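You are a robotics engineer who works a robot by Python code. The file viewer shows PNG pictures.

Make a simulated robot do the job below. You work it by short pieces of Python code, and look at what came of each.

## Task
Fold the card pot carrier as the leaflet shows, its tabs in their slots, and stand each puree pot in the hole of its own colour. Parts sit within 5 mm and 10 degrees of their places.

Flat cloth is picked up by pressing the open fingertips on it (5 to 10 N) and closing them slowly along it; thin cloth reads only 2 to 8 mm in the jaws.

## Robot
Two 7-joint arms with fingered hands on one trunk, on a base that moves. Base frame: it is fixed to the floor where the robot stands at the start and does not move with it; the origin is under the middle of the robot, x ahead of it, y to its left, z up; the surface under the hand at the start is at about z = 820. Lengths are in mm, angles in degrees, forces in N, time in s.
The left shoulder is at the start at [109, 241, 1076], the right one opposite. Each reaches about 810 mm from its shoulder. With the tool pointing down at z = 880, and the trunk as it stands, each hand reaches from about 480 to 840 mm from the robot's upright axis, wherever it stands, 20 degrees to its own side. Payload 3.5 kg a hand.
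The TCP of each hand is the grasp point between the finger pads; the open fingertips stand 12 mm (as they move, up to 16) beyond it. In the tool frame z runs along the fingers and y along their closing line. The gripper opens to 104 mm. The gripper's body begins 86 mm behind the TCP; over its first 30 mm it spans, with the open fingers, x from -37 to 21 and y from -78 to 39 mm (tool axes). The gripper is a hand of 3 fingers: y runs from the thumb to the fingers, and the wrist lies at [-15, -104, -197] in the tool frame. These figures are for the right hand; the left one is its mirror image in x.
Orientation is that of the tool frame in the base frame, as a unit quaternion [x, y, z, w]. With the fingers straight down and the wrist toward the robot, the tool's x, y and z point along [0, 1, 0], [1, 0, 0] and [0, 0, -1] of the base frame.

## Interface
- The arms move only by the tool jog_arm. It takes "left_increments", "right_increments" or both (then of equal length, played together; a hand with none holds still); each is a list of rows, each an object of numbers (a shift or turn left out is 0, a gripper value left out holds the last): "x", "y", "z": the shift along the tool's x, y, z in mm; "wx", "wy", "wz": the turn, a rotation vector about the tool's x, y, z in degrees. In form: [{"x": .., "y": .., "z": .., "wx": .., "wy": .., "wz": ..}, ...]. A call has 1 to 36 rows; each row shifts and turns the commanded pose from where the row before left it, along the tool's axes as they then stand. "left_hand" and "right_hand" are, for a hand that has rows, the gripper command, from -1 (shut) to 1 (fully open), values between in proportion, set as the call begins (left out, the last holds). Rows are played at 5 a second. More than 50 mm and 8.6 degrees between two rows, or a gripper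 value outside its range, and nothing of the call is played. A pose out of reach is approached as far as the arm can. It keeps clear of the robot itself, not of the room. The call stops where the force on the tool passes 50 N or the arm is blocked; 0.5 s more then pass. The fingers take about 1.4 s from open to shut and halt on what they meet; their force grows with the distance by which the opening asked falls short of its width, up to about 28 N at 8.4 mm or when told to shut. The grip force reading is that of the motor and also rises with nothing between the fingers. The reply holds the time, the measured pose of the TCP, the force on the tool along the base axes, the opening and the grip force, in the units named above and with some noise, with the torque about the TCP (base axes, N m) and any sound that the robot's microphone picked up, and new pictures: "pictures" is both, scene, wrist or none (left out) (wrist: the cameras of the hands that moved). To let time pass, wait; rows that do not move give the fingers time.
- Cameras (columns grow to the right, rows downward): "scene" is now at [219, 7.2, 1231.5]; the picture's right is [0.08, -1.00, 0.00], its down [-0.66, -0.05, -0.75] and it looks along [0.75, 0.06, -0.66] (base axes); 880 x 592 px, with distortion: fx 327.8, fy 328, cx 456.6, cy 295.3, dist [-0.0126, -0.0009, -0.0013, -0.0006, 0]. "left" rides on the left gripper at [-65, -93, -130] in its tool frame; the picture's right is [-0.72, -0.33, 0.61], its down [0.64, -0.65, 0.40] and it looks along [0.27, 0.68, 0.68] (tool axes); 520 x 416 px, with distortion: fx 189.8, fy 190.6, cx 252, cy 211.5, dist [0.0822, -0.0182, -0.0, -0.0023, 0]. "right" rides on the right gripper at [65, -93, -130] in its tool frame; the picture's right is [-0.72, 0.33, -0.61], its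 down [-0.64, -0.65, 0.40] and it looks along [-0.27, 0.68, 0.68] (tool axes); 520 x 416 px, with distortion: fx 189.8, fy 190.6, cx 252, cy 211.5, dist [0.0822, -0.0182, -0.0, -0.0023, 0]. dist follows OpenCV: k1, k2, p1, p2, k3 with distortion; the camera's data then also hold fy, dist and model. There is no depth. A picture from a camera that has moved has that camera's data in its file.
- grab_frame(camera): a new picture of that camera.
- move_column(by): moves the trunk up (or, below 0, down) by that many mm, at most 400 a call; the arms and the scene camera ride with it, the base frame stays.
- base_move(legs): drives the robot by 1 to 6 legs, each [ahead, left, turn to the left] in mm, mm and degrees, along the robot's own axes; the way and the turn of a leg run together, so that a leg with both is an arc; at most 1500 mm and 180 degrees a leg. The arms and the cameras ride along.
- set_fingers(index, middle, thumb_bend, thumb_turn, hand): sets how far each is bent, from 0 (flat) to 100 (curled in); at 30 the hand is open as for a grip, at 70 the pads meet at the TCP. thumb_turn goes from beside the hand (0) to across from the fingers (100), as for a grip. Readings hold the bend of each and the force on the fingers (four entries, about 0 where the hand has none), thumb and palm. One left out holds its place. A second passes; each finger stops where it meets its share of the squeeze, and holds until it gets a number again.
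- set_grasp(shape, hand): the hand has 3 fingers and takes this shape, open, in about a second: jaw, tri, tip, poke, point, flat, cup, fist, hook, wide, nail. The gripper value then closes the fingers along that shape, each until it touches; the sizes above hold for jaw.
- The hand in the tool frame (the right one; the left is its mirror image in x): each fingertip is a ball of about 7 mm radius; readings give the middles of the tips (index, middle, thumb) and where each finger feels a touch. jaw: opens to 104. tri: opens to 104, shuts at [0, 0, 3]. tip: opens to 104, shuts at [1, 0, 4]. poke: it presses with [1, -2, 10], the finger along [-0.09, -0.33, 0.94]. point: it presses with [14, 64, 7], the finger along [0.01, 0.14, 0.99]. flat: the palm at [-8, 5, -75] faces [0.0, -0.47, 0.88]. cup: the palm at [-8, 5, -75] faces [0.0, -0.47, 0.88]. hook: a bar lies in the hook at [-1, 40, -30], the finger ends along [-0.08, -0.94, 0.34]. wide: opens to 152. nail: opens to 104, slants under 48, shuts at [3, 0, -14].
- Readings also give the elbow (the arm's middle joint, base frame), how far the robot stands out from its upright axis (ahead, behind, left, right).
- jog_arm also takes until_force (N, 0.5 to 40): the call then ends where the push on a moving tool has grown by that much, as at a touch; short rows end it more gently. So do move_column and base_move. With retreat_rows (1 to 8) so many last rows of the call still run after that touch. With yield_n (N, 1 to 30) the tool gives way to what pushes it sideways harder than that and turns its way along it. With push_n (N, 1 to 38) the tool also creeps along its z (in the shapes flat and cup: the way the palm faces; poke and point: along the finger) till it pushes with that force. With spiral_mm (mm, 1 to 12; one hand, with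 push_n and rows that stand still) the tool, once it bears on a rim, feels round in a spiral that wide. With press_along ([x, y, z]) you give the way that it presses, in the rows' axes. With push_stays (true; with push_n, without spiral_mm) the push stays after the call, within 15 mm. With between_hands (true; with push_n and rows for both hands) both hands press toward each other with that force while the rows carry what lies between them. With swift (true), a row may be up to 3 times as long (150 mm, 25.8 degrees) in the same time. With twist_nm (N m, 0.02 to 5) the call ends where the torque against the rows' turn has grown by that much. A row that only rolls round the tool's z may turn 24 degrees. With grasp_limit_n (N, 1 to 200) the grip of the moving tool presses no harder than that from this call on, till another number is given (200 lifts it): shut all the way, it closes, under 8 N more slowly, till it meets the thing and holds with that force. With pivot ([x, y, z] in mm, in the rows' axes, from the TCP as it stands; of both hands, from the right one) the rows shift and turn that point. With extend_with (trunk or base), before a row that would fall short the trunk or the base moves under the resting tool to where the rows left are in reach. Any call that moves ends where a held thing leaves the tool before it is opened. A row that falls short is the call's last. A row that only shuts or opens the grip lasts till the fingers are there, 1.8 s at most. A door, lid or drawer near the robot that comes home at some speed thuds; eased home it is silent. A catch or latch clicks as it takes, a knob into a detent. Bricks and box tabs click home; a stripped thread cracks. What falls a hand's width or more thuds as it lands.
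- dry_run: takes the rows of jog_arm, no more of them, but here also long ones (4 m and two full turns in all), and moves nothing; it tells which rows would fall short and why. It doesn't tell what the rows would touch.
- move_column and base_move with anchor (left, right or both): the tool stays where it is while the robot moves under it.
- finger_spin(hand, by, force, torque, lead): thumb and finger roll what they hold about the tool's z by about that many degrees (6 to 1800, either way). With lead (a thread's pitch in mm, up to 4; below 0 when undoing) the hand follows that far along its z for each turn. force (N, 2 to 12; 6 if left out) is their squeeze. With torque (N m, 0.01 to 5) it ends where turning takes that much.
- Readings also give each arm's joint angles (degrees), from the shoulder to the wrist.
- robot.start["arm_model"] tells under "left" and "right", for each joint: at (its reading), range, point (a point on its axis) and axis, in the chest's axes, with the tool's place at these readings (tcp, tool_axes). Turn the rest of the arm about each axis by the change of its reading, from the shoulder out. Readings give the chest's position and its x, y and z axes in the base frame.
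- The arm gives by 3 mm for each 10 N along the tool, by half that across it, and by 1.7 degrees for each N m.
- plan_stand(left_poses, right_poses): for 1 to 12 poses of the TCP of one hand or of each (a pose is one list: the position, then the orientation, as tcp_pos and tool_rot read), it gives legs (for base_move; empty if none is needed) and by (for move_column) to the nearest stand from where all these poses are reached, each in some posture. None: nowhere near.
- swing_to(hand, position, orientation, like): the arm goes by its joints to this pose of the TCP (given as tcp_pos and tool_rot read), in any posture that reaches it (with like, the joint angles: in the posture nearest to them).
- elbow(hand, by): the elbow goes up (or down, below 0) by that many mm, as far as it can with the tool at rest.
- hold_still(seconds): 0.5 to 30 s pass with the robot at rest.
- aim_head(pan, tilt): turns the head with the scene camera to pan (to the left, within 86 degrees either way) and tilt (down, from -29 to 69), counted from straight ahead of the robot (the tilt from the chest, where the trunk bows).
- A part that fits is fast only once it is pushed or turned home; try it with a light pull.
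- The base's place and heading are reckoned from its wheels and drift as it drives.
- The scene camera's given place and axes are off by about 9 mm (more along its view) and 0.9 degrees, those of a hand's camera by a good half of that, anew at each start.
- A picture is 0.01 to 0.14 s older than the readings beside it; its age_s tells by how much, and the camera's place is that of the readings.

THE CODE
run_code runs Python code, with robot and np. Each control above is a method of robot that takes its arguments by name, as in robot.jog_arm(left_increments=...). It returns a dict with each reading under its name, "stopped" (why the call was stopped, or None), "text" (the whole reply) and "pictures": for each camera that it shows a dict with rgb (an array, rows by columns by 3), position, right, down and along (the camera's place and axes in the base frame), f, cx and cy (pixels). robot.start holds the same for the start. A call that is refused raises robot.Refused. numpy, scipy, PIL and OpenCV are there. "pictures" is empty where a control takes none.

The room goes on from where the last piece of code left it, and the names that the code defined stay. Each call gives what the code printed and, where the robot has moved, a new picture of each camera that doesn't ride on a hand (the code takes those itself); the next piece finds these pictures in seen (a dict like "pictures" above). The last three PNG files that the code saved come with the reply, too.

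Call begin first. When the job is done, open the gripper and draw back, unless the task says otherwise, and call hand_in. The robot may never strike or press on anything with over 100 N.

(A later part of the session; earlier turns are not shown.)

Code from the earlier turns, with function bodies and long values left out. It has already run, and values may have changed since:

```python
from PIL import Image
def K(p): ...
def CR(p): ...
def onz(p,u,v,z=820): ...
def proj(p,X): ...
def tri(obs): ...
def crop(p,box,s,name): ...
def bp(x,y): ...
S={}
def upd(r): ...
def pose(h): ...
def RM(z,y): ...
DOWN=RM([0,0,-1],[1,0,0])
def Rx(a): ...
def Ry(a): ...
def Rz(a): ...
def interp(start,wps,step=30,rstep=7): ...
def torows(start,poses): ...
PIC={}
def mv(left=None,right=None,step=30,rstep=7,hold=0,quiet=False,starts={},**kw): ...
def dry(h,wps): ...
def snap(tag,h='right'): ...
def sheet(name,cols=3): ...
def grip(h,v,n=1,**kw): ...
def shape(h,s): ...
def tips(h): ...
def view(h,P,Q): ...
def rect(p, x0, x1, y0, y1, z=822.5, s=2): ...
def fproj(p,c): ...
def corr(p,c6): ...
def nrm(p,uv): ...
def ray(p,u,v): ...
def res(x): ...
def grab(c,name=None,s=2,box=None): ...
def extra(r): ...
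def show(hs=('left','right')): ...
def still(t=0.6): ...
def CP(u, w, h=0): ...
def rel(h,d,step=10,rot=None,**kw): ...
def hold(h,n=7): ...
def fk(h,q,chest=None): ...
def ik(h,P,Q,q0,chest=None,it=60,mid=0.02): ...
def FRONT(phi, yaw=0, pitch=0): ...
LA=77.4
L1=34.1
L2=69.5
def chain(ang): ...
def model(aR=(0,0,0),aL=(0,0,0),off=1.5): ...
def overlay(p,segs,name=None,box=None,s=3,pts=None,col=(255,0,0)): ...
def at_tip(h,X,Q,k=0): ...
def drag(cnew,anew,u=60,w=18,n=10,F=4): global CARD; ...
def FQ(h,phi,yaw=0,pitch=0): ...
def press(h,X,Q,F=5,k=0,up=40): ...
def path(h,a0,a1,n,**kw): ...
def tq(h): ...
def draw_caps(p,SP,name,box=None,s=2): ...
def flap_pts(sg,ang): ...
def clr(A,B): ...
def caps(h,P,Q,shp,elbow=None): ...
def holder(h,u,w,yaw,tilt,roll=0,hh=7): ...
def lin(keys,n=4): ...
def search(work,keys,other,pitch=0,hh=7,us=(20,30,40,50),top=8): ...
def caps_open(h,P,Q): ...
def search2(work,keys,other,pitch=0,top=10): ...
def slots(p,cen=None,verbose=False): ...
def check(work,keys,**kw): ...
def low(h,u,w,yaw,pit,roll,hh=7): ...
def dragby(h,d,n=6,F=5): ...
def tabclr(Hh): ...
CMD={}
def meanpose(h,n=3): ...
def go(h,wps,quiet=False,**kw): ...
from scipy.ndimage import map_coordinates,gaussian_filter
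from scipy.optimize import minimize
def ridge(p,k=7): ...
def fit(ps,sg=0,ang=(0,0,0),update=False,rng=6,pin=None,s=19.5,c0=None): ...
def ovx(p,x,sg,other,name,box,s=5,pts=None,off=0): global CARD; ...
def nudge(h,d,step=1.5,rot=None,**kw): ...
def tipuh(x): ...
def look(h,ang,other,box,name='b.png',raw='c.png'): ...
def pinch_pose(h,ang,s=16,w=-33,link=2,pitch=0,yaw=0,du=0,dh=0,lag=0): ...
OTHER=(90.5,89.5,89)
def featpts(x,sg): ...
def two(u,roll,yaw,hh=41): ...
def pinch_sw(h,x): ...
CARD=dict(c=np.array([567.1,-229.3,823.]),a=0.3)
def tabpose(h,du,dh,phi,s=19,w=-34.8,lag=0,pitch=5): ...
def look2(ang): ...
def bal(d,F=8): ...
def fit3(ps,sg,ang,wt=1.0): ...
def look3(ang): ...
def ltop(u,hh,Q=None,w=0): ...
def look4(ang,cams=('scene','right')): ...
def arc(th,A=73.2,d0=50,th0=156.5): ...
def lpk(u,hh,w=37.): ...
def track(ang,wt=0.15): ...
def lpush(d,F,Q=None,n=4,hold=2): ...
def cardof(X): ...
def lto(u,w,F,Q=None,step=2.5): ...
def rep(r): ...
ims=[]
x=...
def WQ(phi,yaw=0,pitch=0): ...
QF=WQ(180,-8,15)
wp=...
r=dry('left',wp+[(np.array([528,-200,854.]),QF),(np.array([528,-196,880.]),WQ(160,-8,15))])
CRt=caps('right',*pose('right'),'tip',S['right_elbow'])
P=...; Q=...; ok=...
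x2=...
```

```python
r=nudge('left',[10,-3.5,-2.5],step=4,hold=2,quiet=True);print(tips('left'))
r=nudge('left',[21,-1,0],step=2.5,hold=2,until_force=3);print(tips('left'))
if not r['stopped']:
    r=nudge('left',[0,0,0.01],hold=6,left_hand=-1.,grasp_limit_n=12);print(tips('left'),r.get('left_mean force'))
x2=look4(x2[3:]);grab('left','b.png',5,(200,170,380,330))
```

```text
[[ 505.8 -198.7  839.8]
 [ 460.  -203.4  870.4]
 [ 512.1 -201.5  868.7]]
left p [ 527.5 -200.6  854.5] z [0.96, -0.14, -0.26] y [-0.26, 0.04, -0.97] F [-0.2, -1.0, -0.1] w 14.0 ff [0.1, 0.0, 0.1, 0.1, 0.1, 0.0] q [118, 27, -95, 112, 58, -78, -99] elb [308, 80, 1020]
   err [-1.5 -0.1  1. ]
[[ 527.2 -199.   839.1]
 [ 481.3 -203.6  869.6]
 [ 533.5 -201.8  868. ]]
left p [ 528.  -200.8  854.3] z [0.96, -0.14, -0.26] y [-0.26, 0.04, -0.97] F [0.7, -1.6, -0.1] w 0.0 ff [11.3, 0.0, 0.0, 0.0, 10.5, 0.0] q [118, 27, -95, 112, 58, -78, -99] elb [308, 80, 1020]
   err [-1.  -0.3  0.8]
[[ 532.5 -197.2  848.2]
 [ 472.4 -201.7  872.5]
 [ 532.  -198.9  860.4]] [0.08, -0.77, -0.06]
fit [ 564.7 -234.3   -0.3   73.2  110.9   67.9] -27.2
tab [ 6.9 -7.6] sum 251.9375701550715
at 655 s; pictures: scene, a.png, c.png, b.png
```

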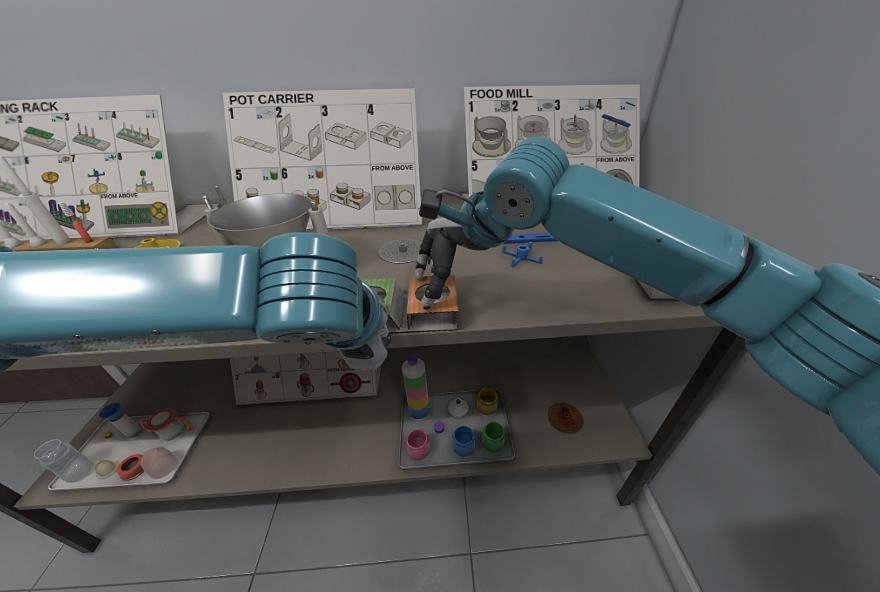

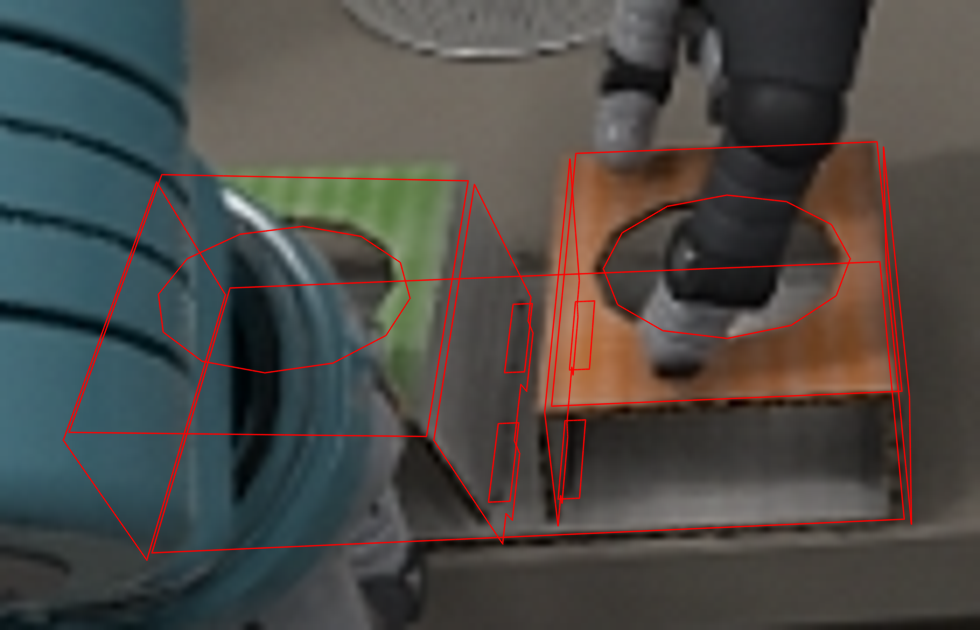

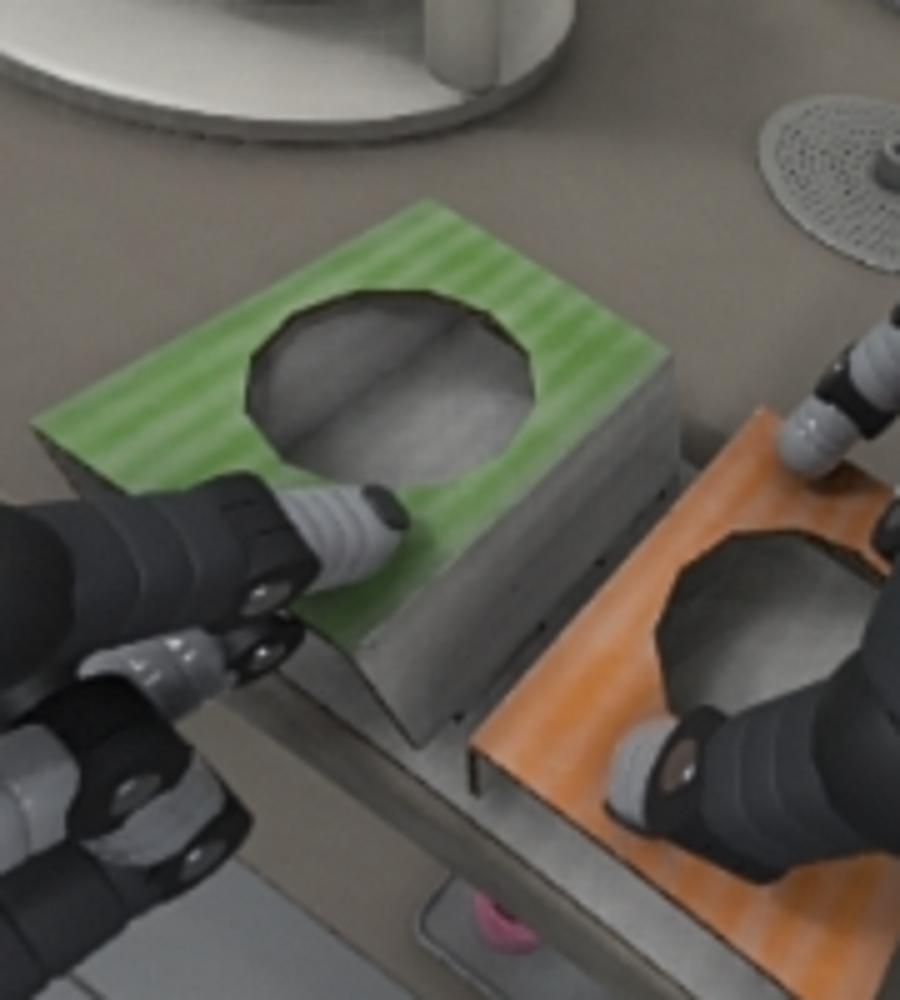

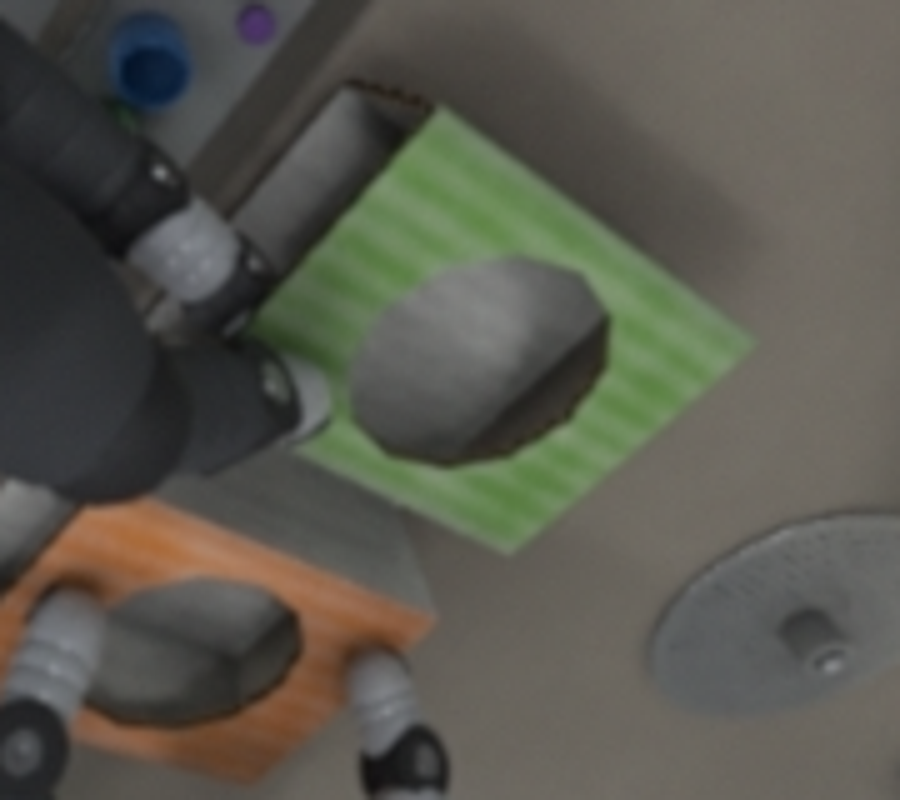

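```python
bal(0,17)
for i in range(7):
    r=nudge('left',[0,0.3,1.2],step=0.6,hold=3,quiet=True);F=r.get('left_mean force');print(pose('left')[0],F,S['left_finger forces'],'R',S['right_force'],pose('right')[0])
    if F[2]<-8.5: break
crop(grab('right'),(100,130,280,330),5,'c.png');grab('scene','a.png',7,(330,255,470,345))
```

```text
[10.9, 0.0, 0.0, 0.0, 6.9, 0.0] [-1.3, -1.2, 18.0]
[ 525.9 -201.5  857.1] [1.99, -0.14, 0.01] [10.1, 0.0, 0.0, 0.0, 10.2, 0.0] R [-2.0, -0.8, 15.8] [ 565.6 -262.2  868.2]
[ 527.1 -200.   859.5] [0.74, -2.02, -0.03] [11.4, 0.1, 0.0, 0.0, 11.1, 0.1] R [-0.6, -1.2, 16.8] [ 565.7 -262.2  868.5]
[ 527.5 -200.1  859.6] [2.33, -2.75, 0.15] [10.9, 0.0, 0.0, 0.0, 10.7, 0.0] R [-0.2, -0.2, 19.1] [ 565.6 -262.   868.5]
[ 527.9 -200.2  860.4] [2.48, -2.6, -0.04] [11.0, 0.0, 0.1, 0.1, 10.6, 0.0] R [-0.7, -0.4, 16.6] [ 566.  -261.9  868.4]
[ 526.3 -198.9  862.4] [2.62, -2.64, -0.15] [11.3, 0.0, 0.1, 0.1, 10.8, 0.1] R [-0.5, -0.4, 17.5] [ 565.6 -262.2  868.7]
[ 526.4 -199.5  863. ] [1.0, -2.52, -0.44] [11.5, 0.0, 0.1, 0.1, 11.1, 0.0] R [-1.5, -0.6, 18.3] [ 565.6 -262.4  868.7]
[ 527.1 -199.2  864.1] [0.45, -1.69, -0.43] [11.8, 0.1, 0.0, 0.1, 11.3, 0.0] R [0.2, -0.5, 17.4] [ 565.6 -262.4  868.3]
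at 666 s; pictures: scene, c.png, a.png
```

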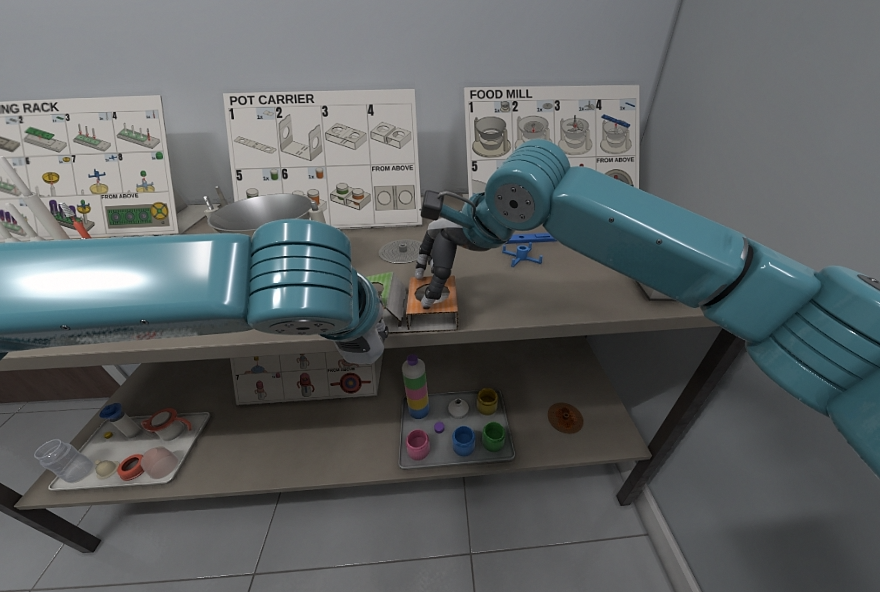

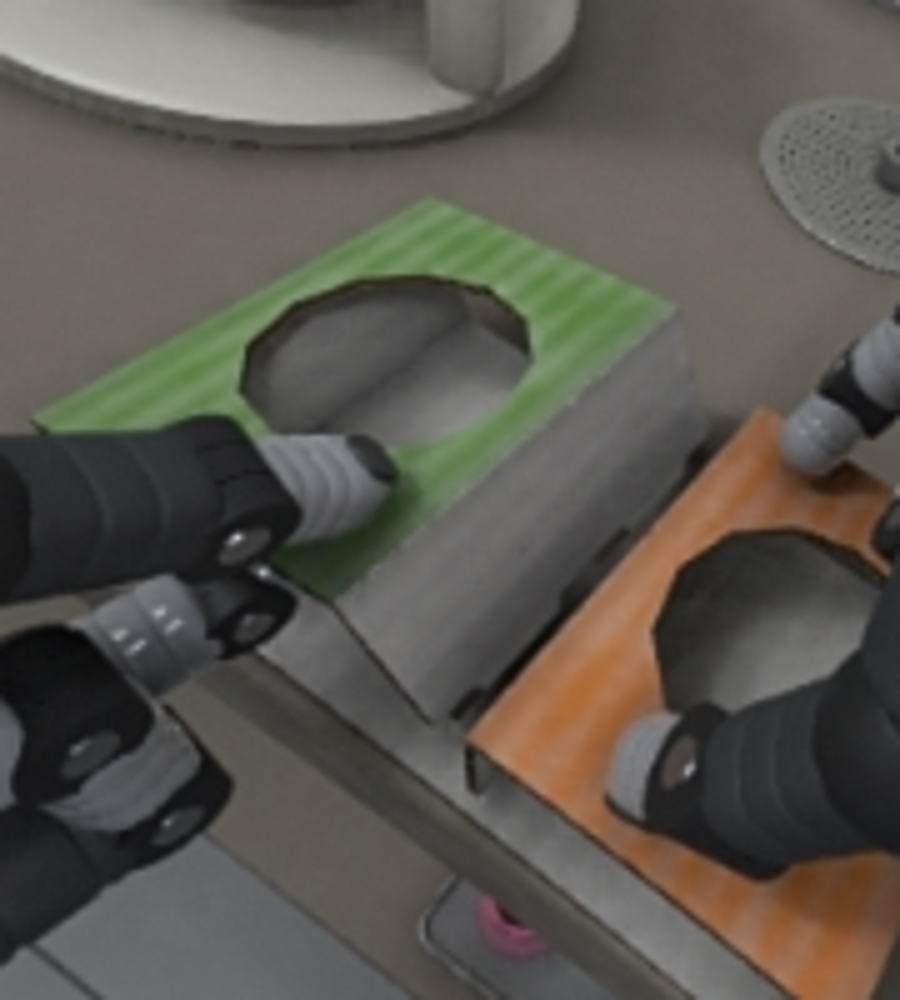

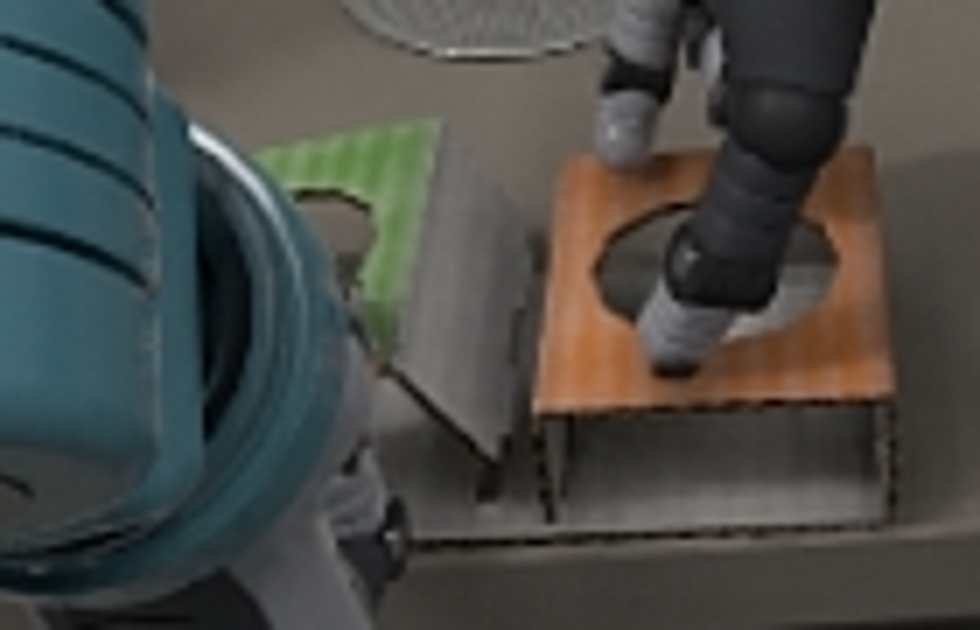

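```python
bal(0,10)
def wr(n=1.5):
    r=upd(robot.hold_still(seconds=n));extra(r);return np.array(r['left_mean force']),np.array(r['right_mean force']),np.array(S['left_wrist_torque'])
def fitLR(ang,wt=0.15):
    ps=[grab('left'),grab('right')];x=fit3(ps,-1,ang,wt);print('   tab',tipuh(x),'sum',round(x[3:].sum(),1));return x
x=fitLR((68,102,68));print(wr())
for d in ([0,0,5],[0,-2,0.5],[0,-2,0.5],[0,-2,0.5],[0,-2,0.5]):
    r=nudge('left',d,step=1,hold=1,quiet=True);print(d,pose('left')[0],*wr());x=fitLR(x[3:])
ovx(PIC['right'],x,-1,OTHER,'a.png',(100,130,280,330),5,off=-1.5);ovx(PIC['left'],x,-1,OTHER,'b.png',(200,170,380,330),5,off=-1.5)
```

```text
[6.7, 0.0, 0.1, 0.0, 3.3, 0.1] [-1.0, -1.8, 10.2]
fit [ 564.2 -233.2   -0.6   65.8   99.2   72.4] -38.7
   tab [ 5.1 17.6] sum 237.4
(array([ 1.5, -0.2, -0.4]), array([-1. , -1.4, 10.2]), array([-0.1, -0. ,  0. ]))
[0, 0, 5] [ 527.3 -198.5  870.6] [ 0.3  0.5 -0.9] [ 0.2  0.5 10.9] [-0. -0.  0.]
fit [ 564.4 -233.     0.    68.5   94.3   67.7] -41.5
   tab [ 0.9 23.3] sum 230.5
[0, -2, 0.5] [ 527.5 -201.1  869.3] [-0.3  1.5 -2.2] [ 0.3 -1.3 10.2] [-0.1  0.  -0. ]
fit [ 564.5 -233.    -0.1   71.1   91.1   71.6] -41.0
   tab [ 1.2 23.3] sum 233.8
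[0, -2, 0.5] [ 526.2 -203.4  871. ] [-0.   1.3 -2.2] [-0.4 -1.3  9.6] [-0.1  0.  -0. ]
fit [ 565.3 -234.4    0.3   70.3   99.1   71.7] -37.3
   tab [ 3.4 12.3] sum 241.1
[0, -2, 0.5] [ 526.6 -205.8  871.8] [-1.   1.6 -1.7] [ 0.1 -1.5  9.4] [-0.1 -0.   0. ]
fit [ 564.8 -234.     0.5   73.2   97.1   71.1] -35.6
   tab [ 1.7 11.6] sum 241.4
[0, -2, 0.5] [ 525.9 -206.   869.5] [-1.4  2.1 -2.1] [ 1.1 -1.   9.6] [-0.  0.  0.]
fit [ 564.7 -234.3    0.7   78.7   92.4   73.3] -35.5
   tab [ 0.1 10.5] sum 244.5
at 683 s; pictures: scene, a.png, b.png
```

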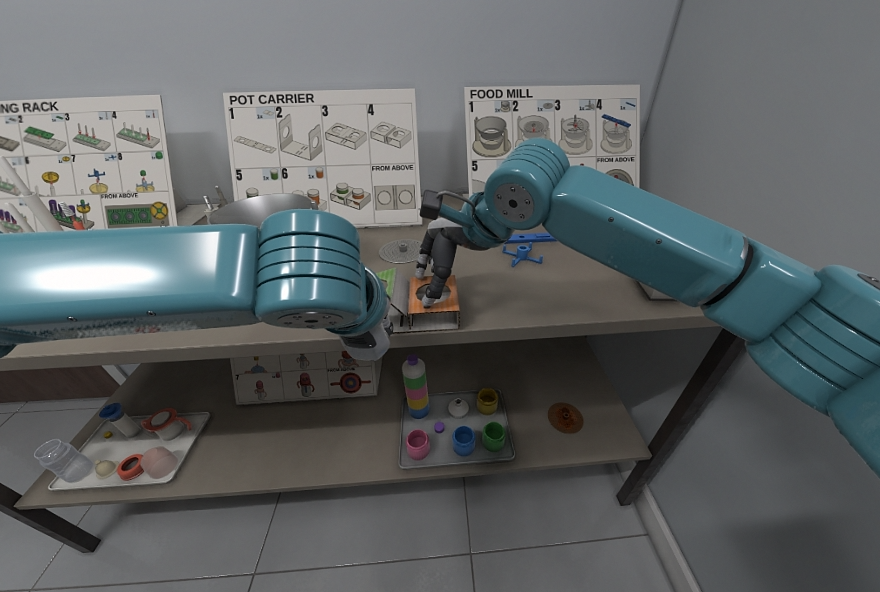

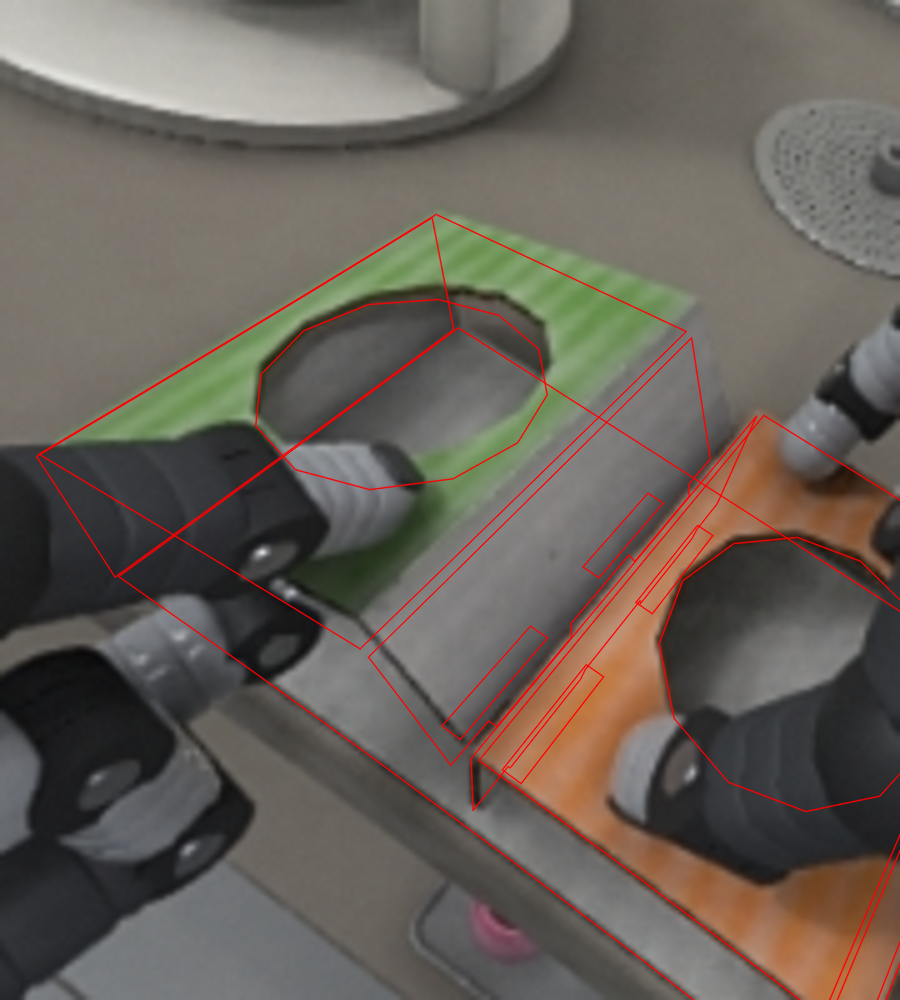

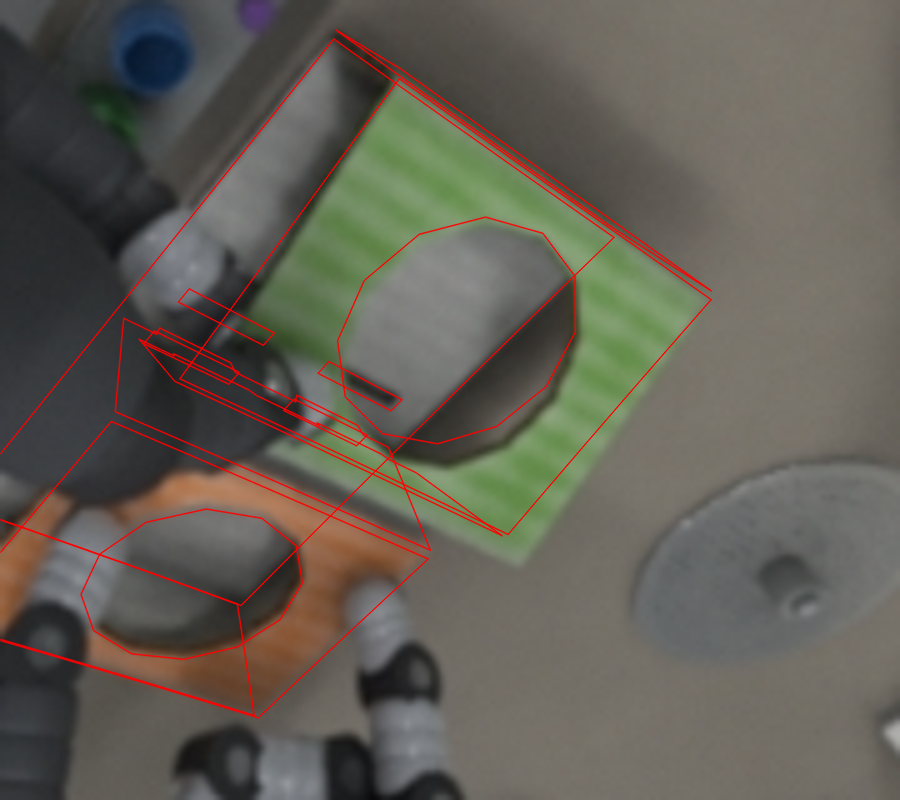

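```python
def pin_uh(x):
    l=Rz(-x[2]).apply(tips('left')[[0,2]].mean(0)-[x[0],x[1],823]);return np.array([l[1],l[2]])
def top_de(x):
    pts=chain(x[3:]);t=(pts[2]-pts[1])/L2;e=pin_uh(x)-pts[1];return e@t,e[0]*t[1]-e[1]*t[0]
DP=55.5
def fit4(ps,ang,wt=0.3,pin=True,dC=(-8,0,8),upd_=True):
    x0=np.array([*CARD['c'][:2],CARD['a'],*ang],float);Rs=[ridge(p) for p in ps];sc=np.array([1,1,.7,3,3,5])
    def cost(z,Is):
        x=x0+z*sc;P=featpts(x,-1);c=0
        for p,I in zip(ps,Is):
            cc=(P-p['position'])@CR(p).T;uv=fproj(p,cc);c-=map_coordinates(I,uv[:,::-1].T,order=1).sum()
        if pin:
            d,e=top_de(x);c+=0.5*((d-DP)/2.5)**2+0.5*((e-0.7)/1.2)**2
        return c+wt*(z[:3]**2).sum()+0.01*(z[3:]**2).sum()
    I1=[gaussian_filter(r_,.7) for r_ in Rs];I2=[gaussian_filter(r_,1.4) for r_ in Rs];best=None
    for dc in dC:
      for da in (-1,1):
        z=np.array([0,0,0,da,-da,dc/5],float)
        z=minimize(cost,z,args=(I2,),method='Nelder-Mead',options=dict(initial_simplex=np.vstack([z,z+np.eye(6)*.8]),xatol=.1,fatol=1e-2,maxfev=400)).x
        r_=minimize(cost,z,args=(I1,),method='Nelder-Mead',options=dict(initial_simplex=np.vstack([z,z+np.eye(6)*.5]),xatol=.02,fatol=1e-3,maxfev=600))
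        if best is None or r_.fun<best.fun: best=r_
    x=x0+best.x*sc;print('fit',np.round(x,1),round(best.fun,1),'tab',tipuh(x),'wall',round(x[3:].sum(),1),'de',np.round(top_de(x),1))
    if upd_: CARD['c']=np.array([x[0],x[1],823.]);CARD['a']=float(x[2])
    return x
def look5(ang,**kw):
    ps=[grab('right'),grab('left'),grab('scene')];x=fit4(ps,ang,**kw)
    ovx(ps[0],x,-1,OTHER,'a.png',(100,130,280,330),5,off=-1.5);ovx(ps[1],x,-1,OTHER,'b.png',(200,170,380,330),5,off=-1.5);ovx(ps[2],x,-1,OTHER,'c.png',(350,255,470,345),7,off=-1.5);return x
CARD['c']=np.array([564.6,-234.,823]);CARD['a']=0.3
x=look5((77,86,68))
def pinP(A,th,phi=None,d=None):
    B=np.array([LA+L1*np.cos(np.radians(A)),-1.5+L1*np.sin(np.radians(A))]);t=np.radians(th);m=B+(DP if d is None else d)*np.array([np.cos(t),np.sin(t)])
    Q=WQ(th if phi is None else phi,-8+CARD['a'],15);return CP(-m[0],WP,m[1]+0.7)-Q.apply(np.array(S['left_fingertips'])[[0,2]].mean(0)),Q
WP=cardof(tips('left')[[0,2]].mean(0))[1];print(WP)
wp=[pinP(77,163),pinP(90,162),pinP(105,160),pinP(121,156)]
r=dry('left',wp);CRt=caps('right',*pose('right'),'tip',S['right_elbow'])
for P,Q in wp: print(np.round(P),clr(caps('left',P,Q,'tip'),CRt))
```

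```text
fit [ 564.7 -234.1    0.7   80.7   83.9   68.2] -66.4 tab [-5.6 22.3] wall 232.8 de [54.8  0.3]
-33.99501335577915
every row is in reach
left fingertips at the last pose, as now bent (base frame): [[529.0, -230.0, 870.0], [471.0, -229.0, 897.0], [532.0, -224.0, 882.0]]
[ 526. -204.  872.] 50
[ 526. -212.  874.] 44
[ 527. -220.  875.] 37
[ 527. -227.  875.] 31
at 683 s; pictures: scene, a.png, b.png, c.png
```

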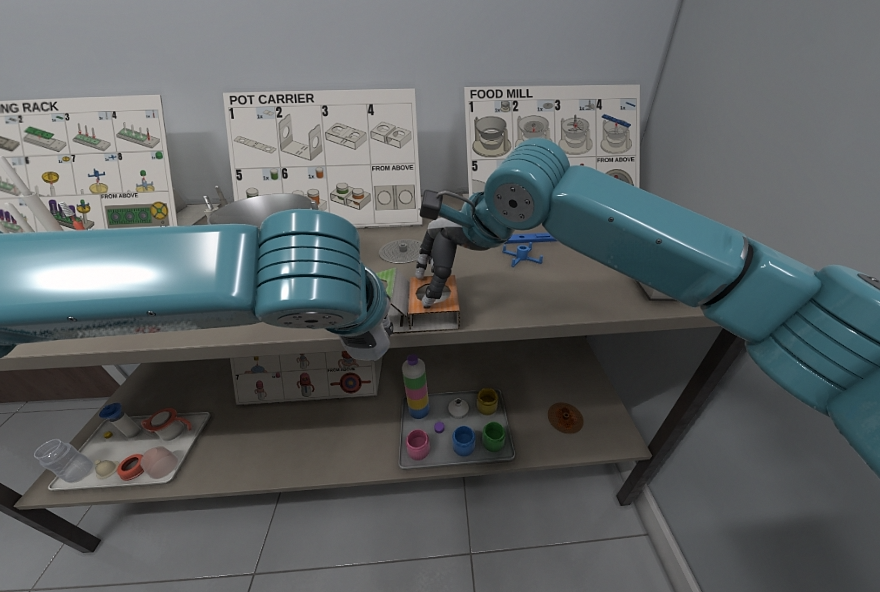

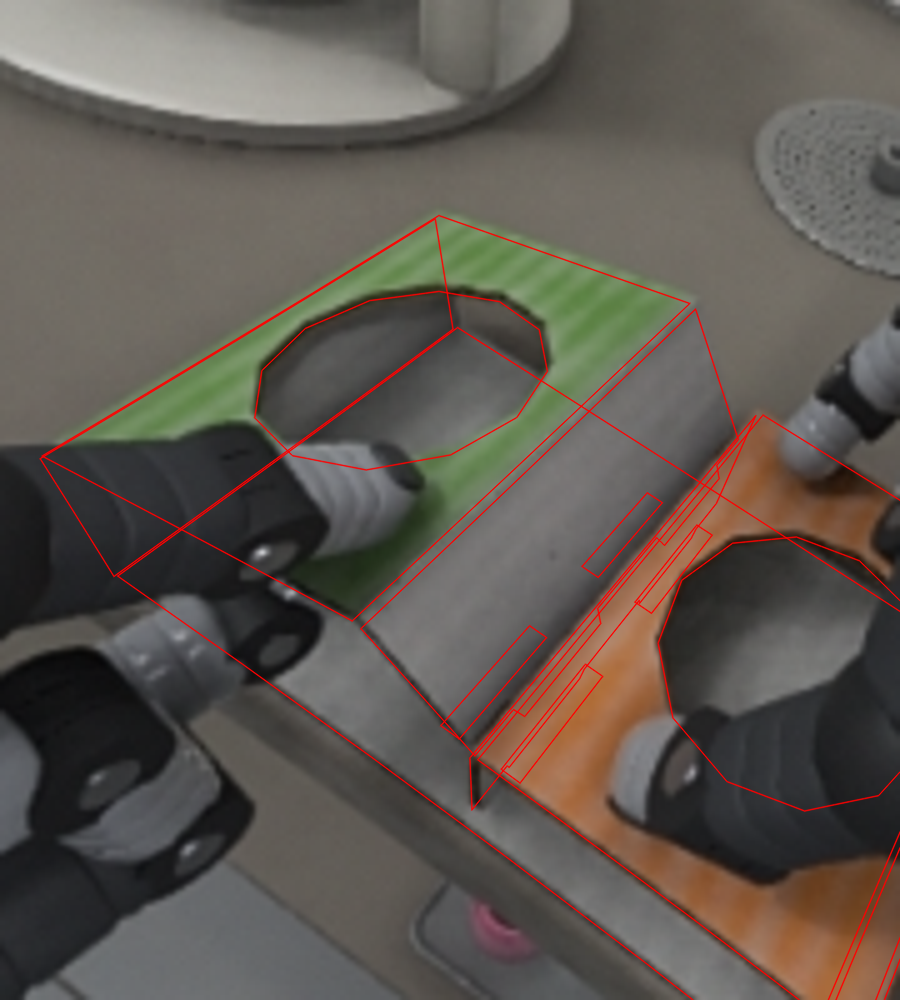

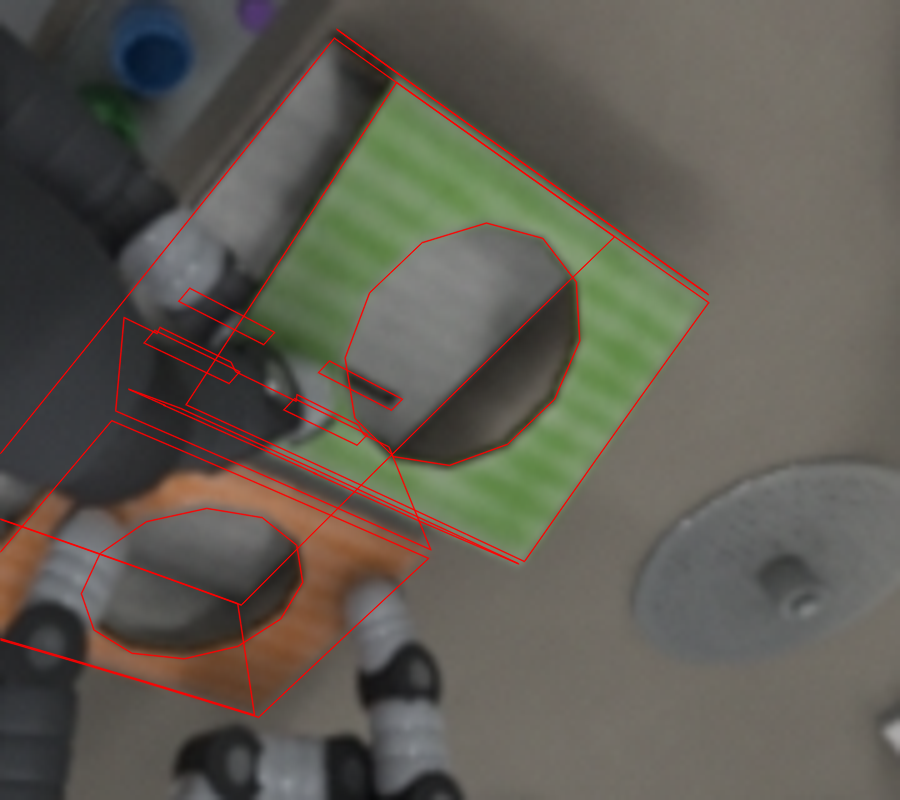

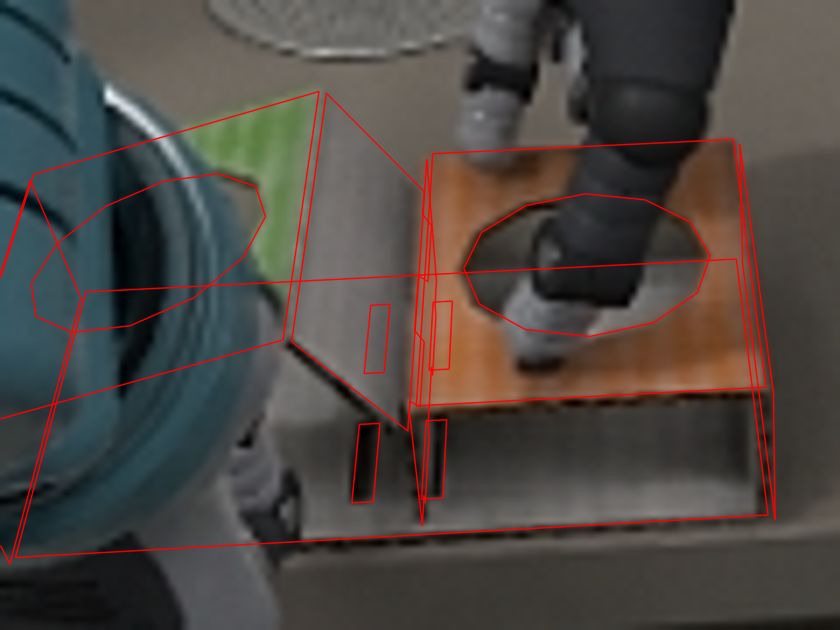

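```python
DP=55.;bal(0,14)
for A,th in ((85,163),(94,162.5),(103,161),(111,160)):
    r=go('left',[pinP(A,th)],step=1.5,rstep=3,hold=3,quiet=True);F=r.get('left_mean force');print(A,th,pose('left')[0],F,S['left_finger forces'],'R',S['right_force'])
    if np.linalg.norm(F)>7: break
x=look5((A,th-A,100))
```

```text
[8.0, 0.0, 0.0, 0.0, 6.5, 0.0] [1.8, -2.3, 14.1]
85 163 [ 523.8 -207.   874.6] [1.0, 3.6, -1.85] [12.9, 0.0, 0.0, 0.1, 12.1, 0.0] R [-0.3, -2.8, 16.1]
94 162.5 [ 524.9 -212.7  874.9] [0.39, 3.46, -1.24] [12.7, 0.0, 0.0, 0.1, 12.6, 0.0] R [-0.9, -1.2, 12.9]
103 161 [ 524.4 -216.   875. ] [-0.97, 5.61, -2.54] [13.4, 0.0, 0.0, 0.0, 12.9, 0.0] R [0.1, -2.6, 13.6]
111 160 [ 524.2 -221.6  874.7] [-0.13, 2.86, -2.06] [13.5, 0.1, 0.1, 0.1, 12.7, 0.1] R [-0.4, -3.6, 13.1]
fit [ 565.8 -233.4    1.1  112.3   45.6   93.1] -44.8 tab [-11.5  22.6] wall 251.0 de [55.5  1.3]
at 691 s; pictures: scene, a.png, b.png, c.png
```

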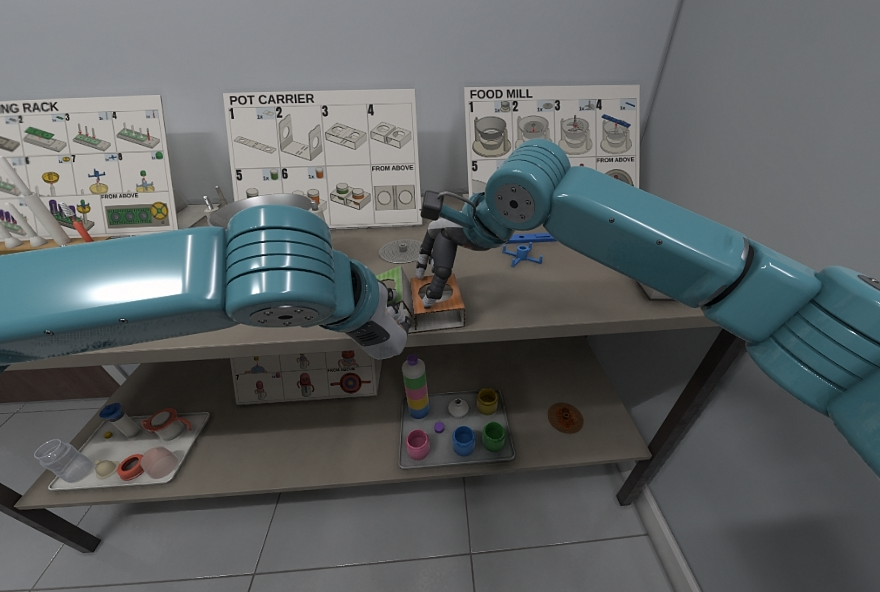

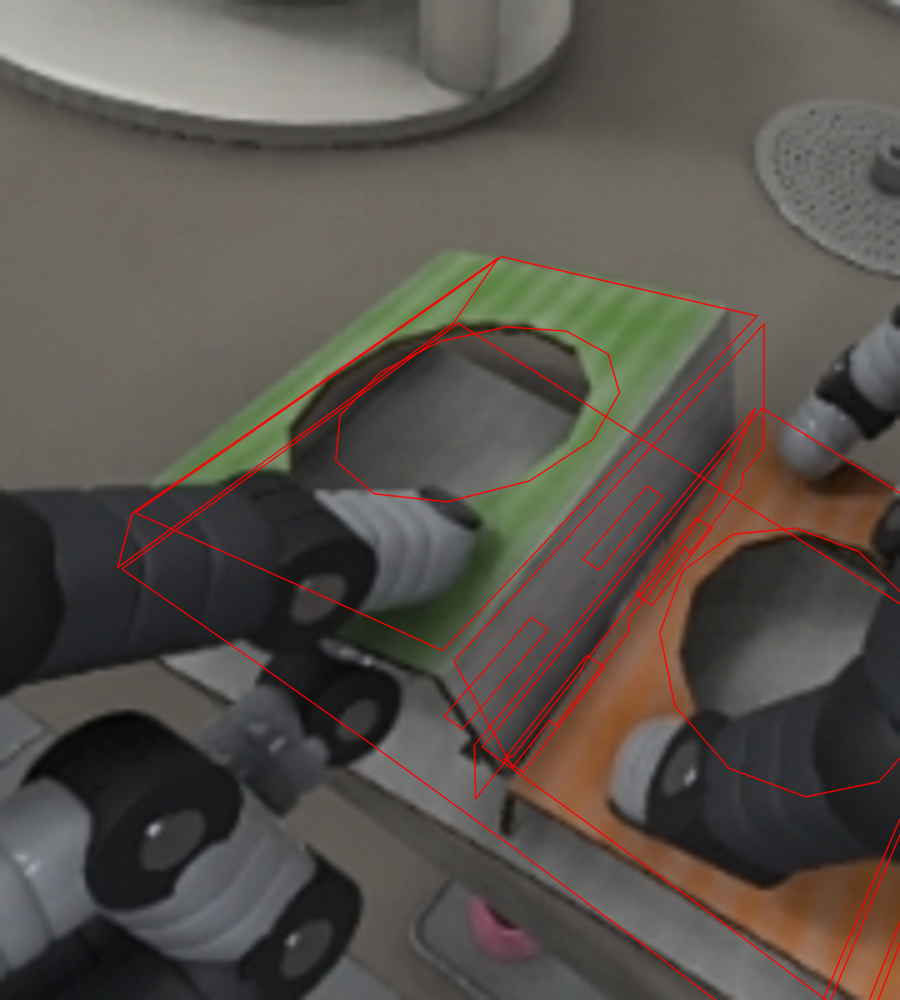

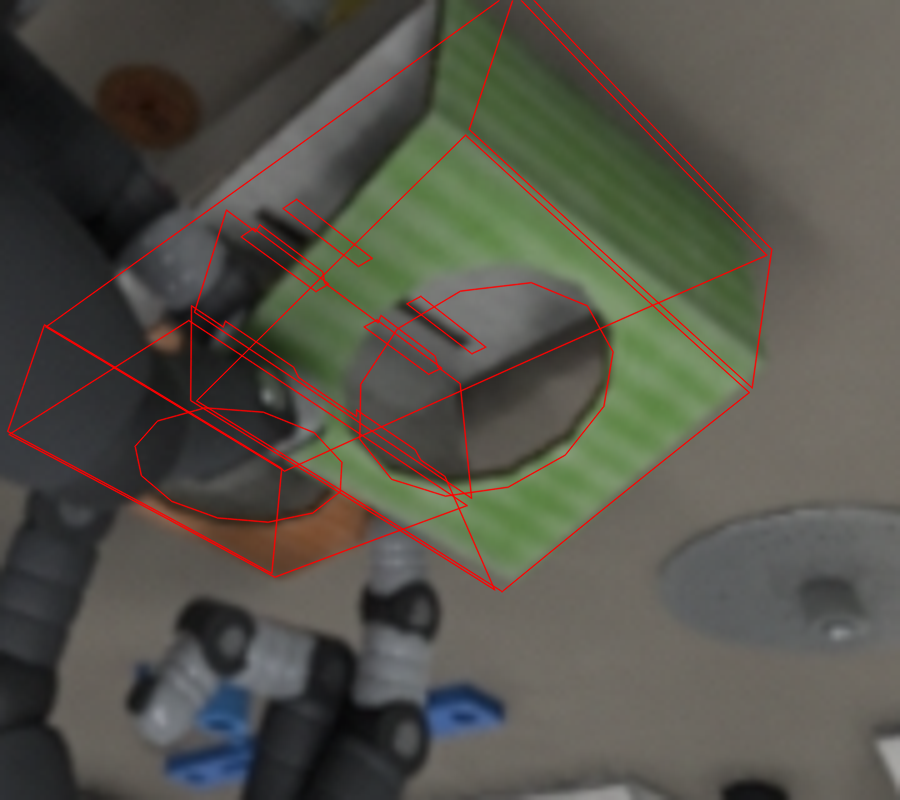

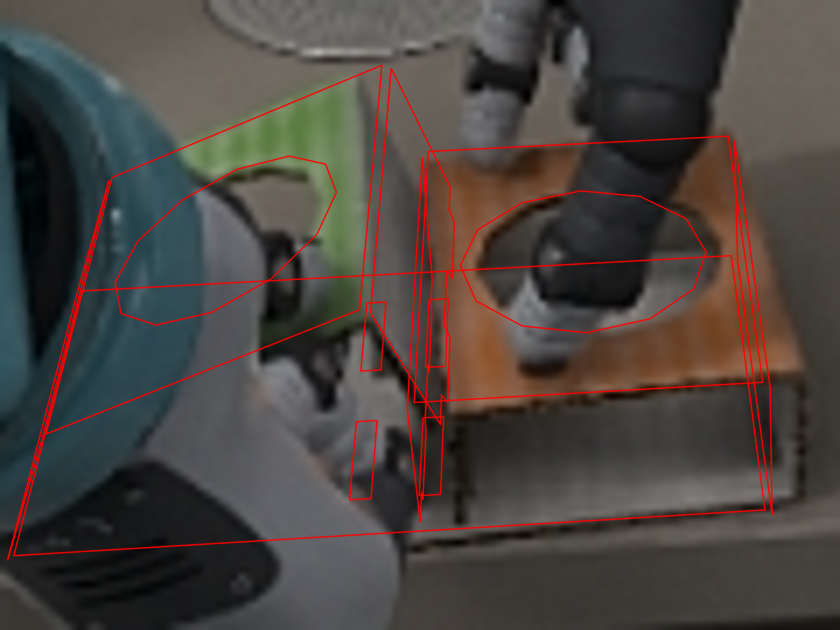

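```python
CARD['c']=np.array([562.5,-237.5,823]);CARD['a']=5.5
x=look5((100,61,88),wt=0.05)
show();print([cardof(t) for t in tips('right')[[0,2]]])
```

```text
fit [ 562.6 -238.     5.9   98.9   60.1   90.7] -73.5 tab [-5.1 23.6] wall 249.7 de [55.   0.3]
left p [ 524.2 -221.6  874.7] z [0.96, -0.13, -0.26] y [-0.28, -0.31, -0.91] F [-1.4, 3.2, -1.2] w 0.0 ff [13.5, 0.1, 0.1, 0.1, 12.7, 0.1] q [114, 30, -87, 112, 59, -72, -88] elb [301, 94, 1003]
right p [ 566.  -262.6  867.9] z [-0.08, 0.42, -0.9] y [0.98, 0.18, -0.0] F [-0.4, -3.6, 13.1] w 58.6 ff [6.3, 0.1, 0.1, 0.1, 7.5, 0.0] q [104, 21, -71, 82, 67, -65, 58] elb [316, -595, 968]
[array([-19.8,  37.8,  41. ]), array([-25.9, -35.1,  42.9])]
at 691 s; pictures: a.png, b.png, c.png
```

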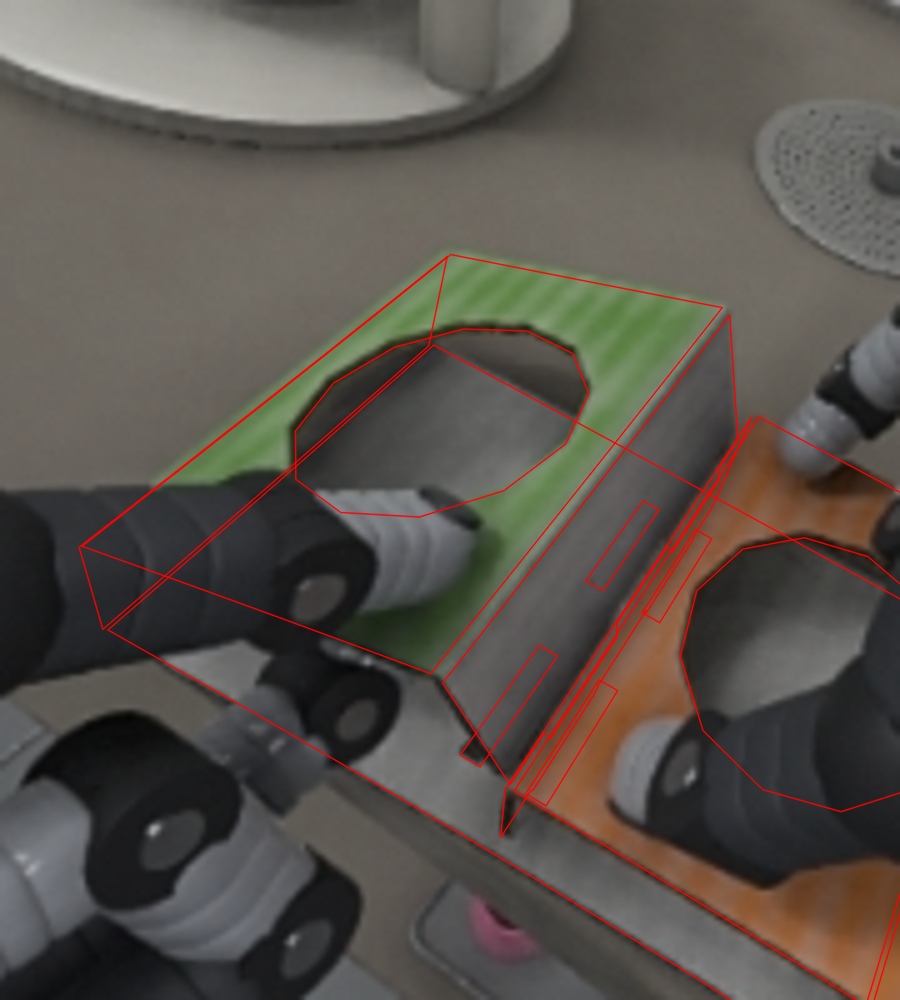

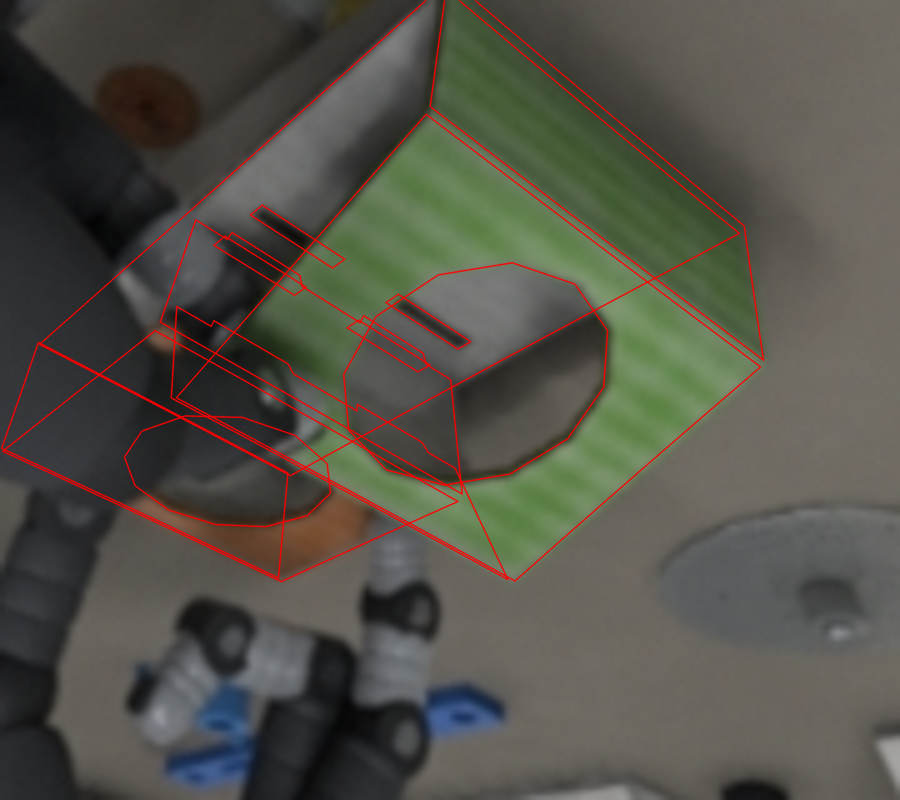

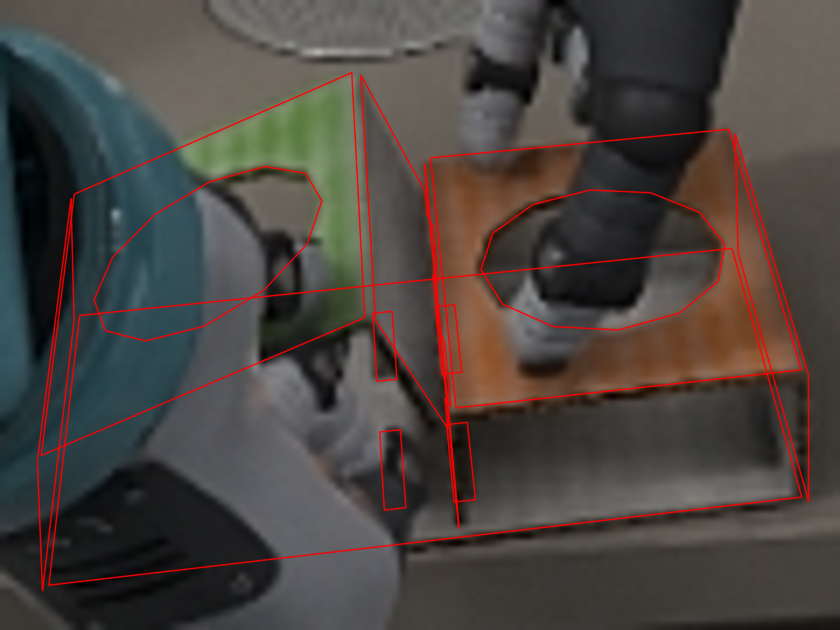

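```python
bal(-0.5,14)
if S['right_finger forces'][0]>4: bal(-0.4,14)
r=nudge('left',[6,1,0],step=1,hold=3,quiet=True);print(pose('left')[0],r.get('left_mean force'),S['right_finger forces'])
CARD['a']=3.;CARD['c']=np.array([564.5,-238.5,823]);x=look5((99,60,90),wt=0.03,dC=(0,))
```

```text
[6.2, 0.0, 0.0, 0.0, 7.6, 0.0] [0.3, -2.8, 12.7]
[4.8, 0.0, 0.0, 0.0, 9.8, 0.0] [1.8, -3.1, 15.1]
[ 527.1 -220.3  874.2] [-4.53, 1.23, -1.79] [4.9, 0.1, 0.1, 0.1, 8.8, 0.0]
fit [ 564.9 -237.1    3.5  100.4   60.4   90.3] -71.5 tab [-5.9 21.3] wall 251.1 de [53.5  1.4]
at 697 s; pictures: scene, a.png, b.png, c.png
```

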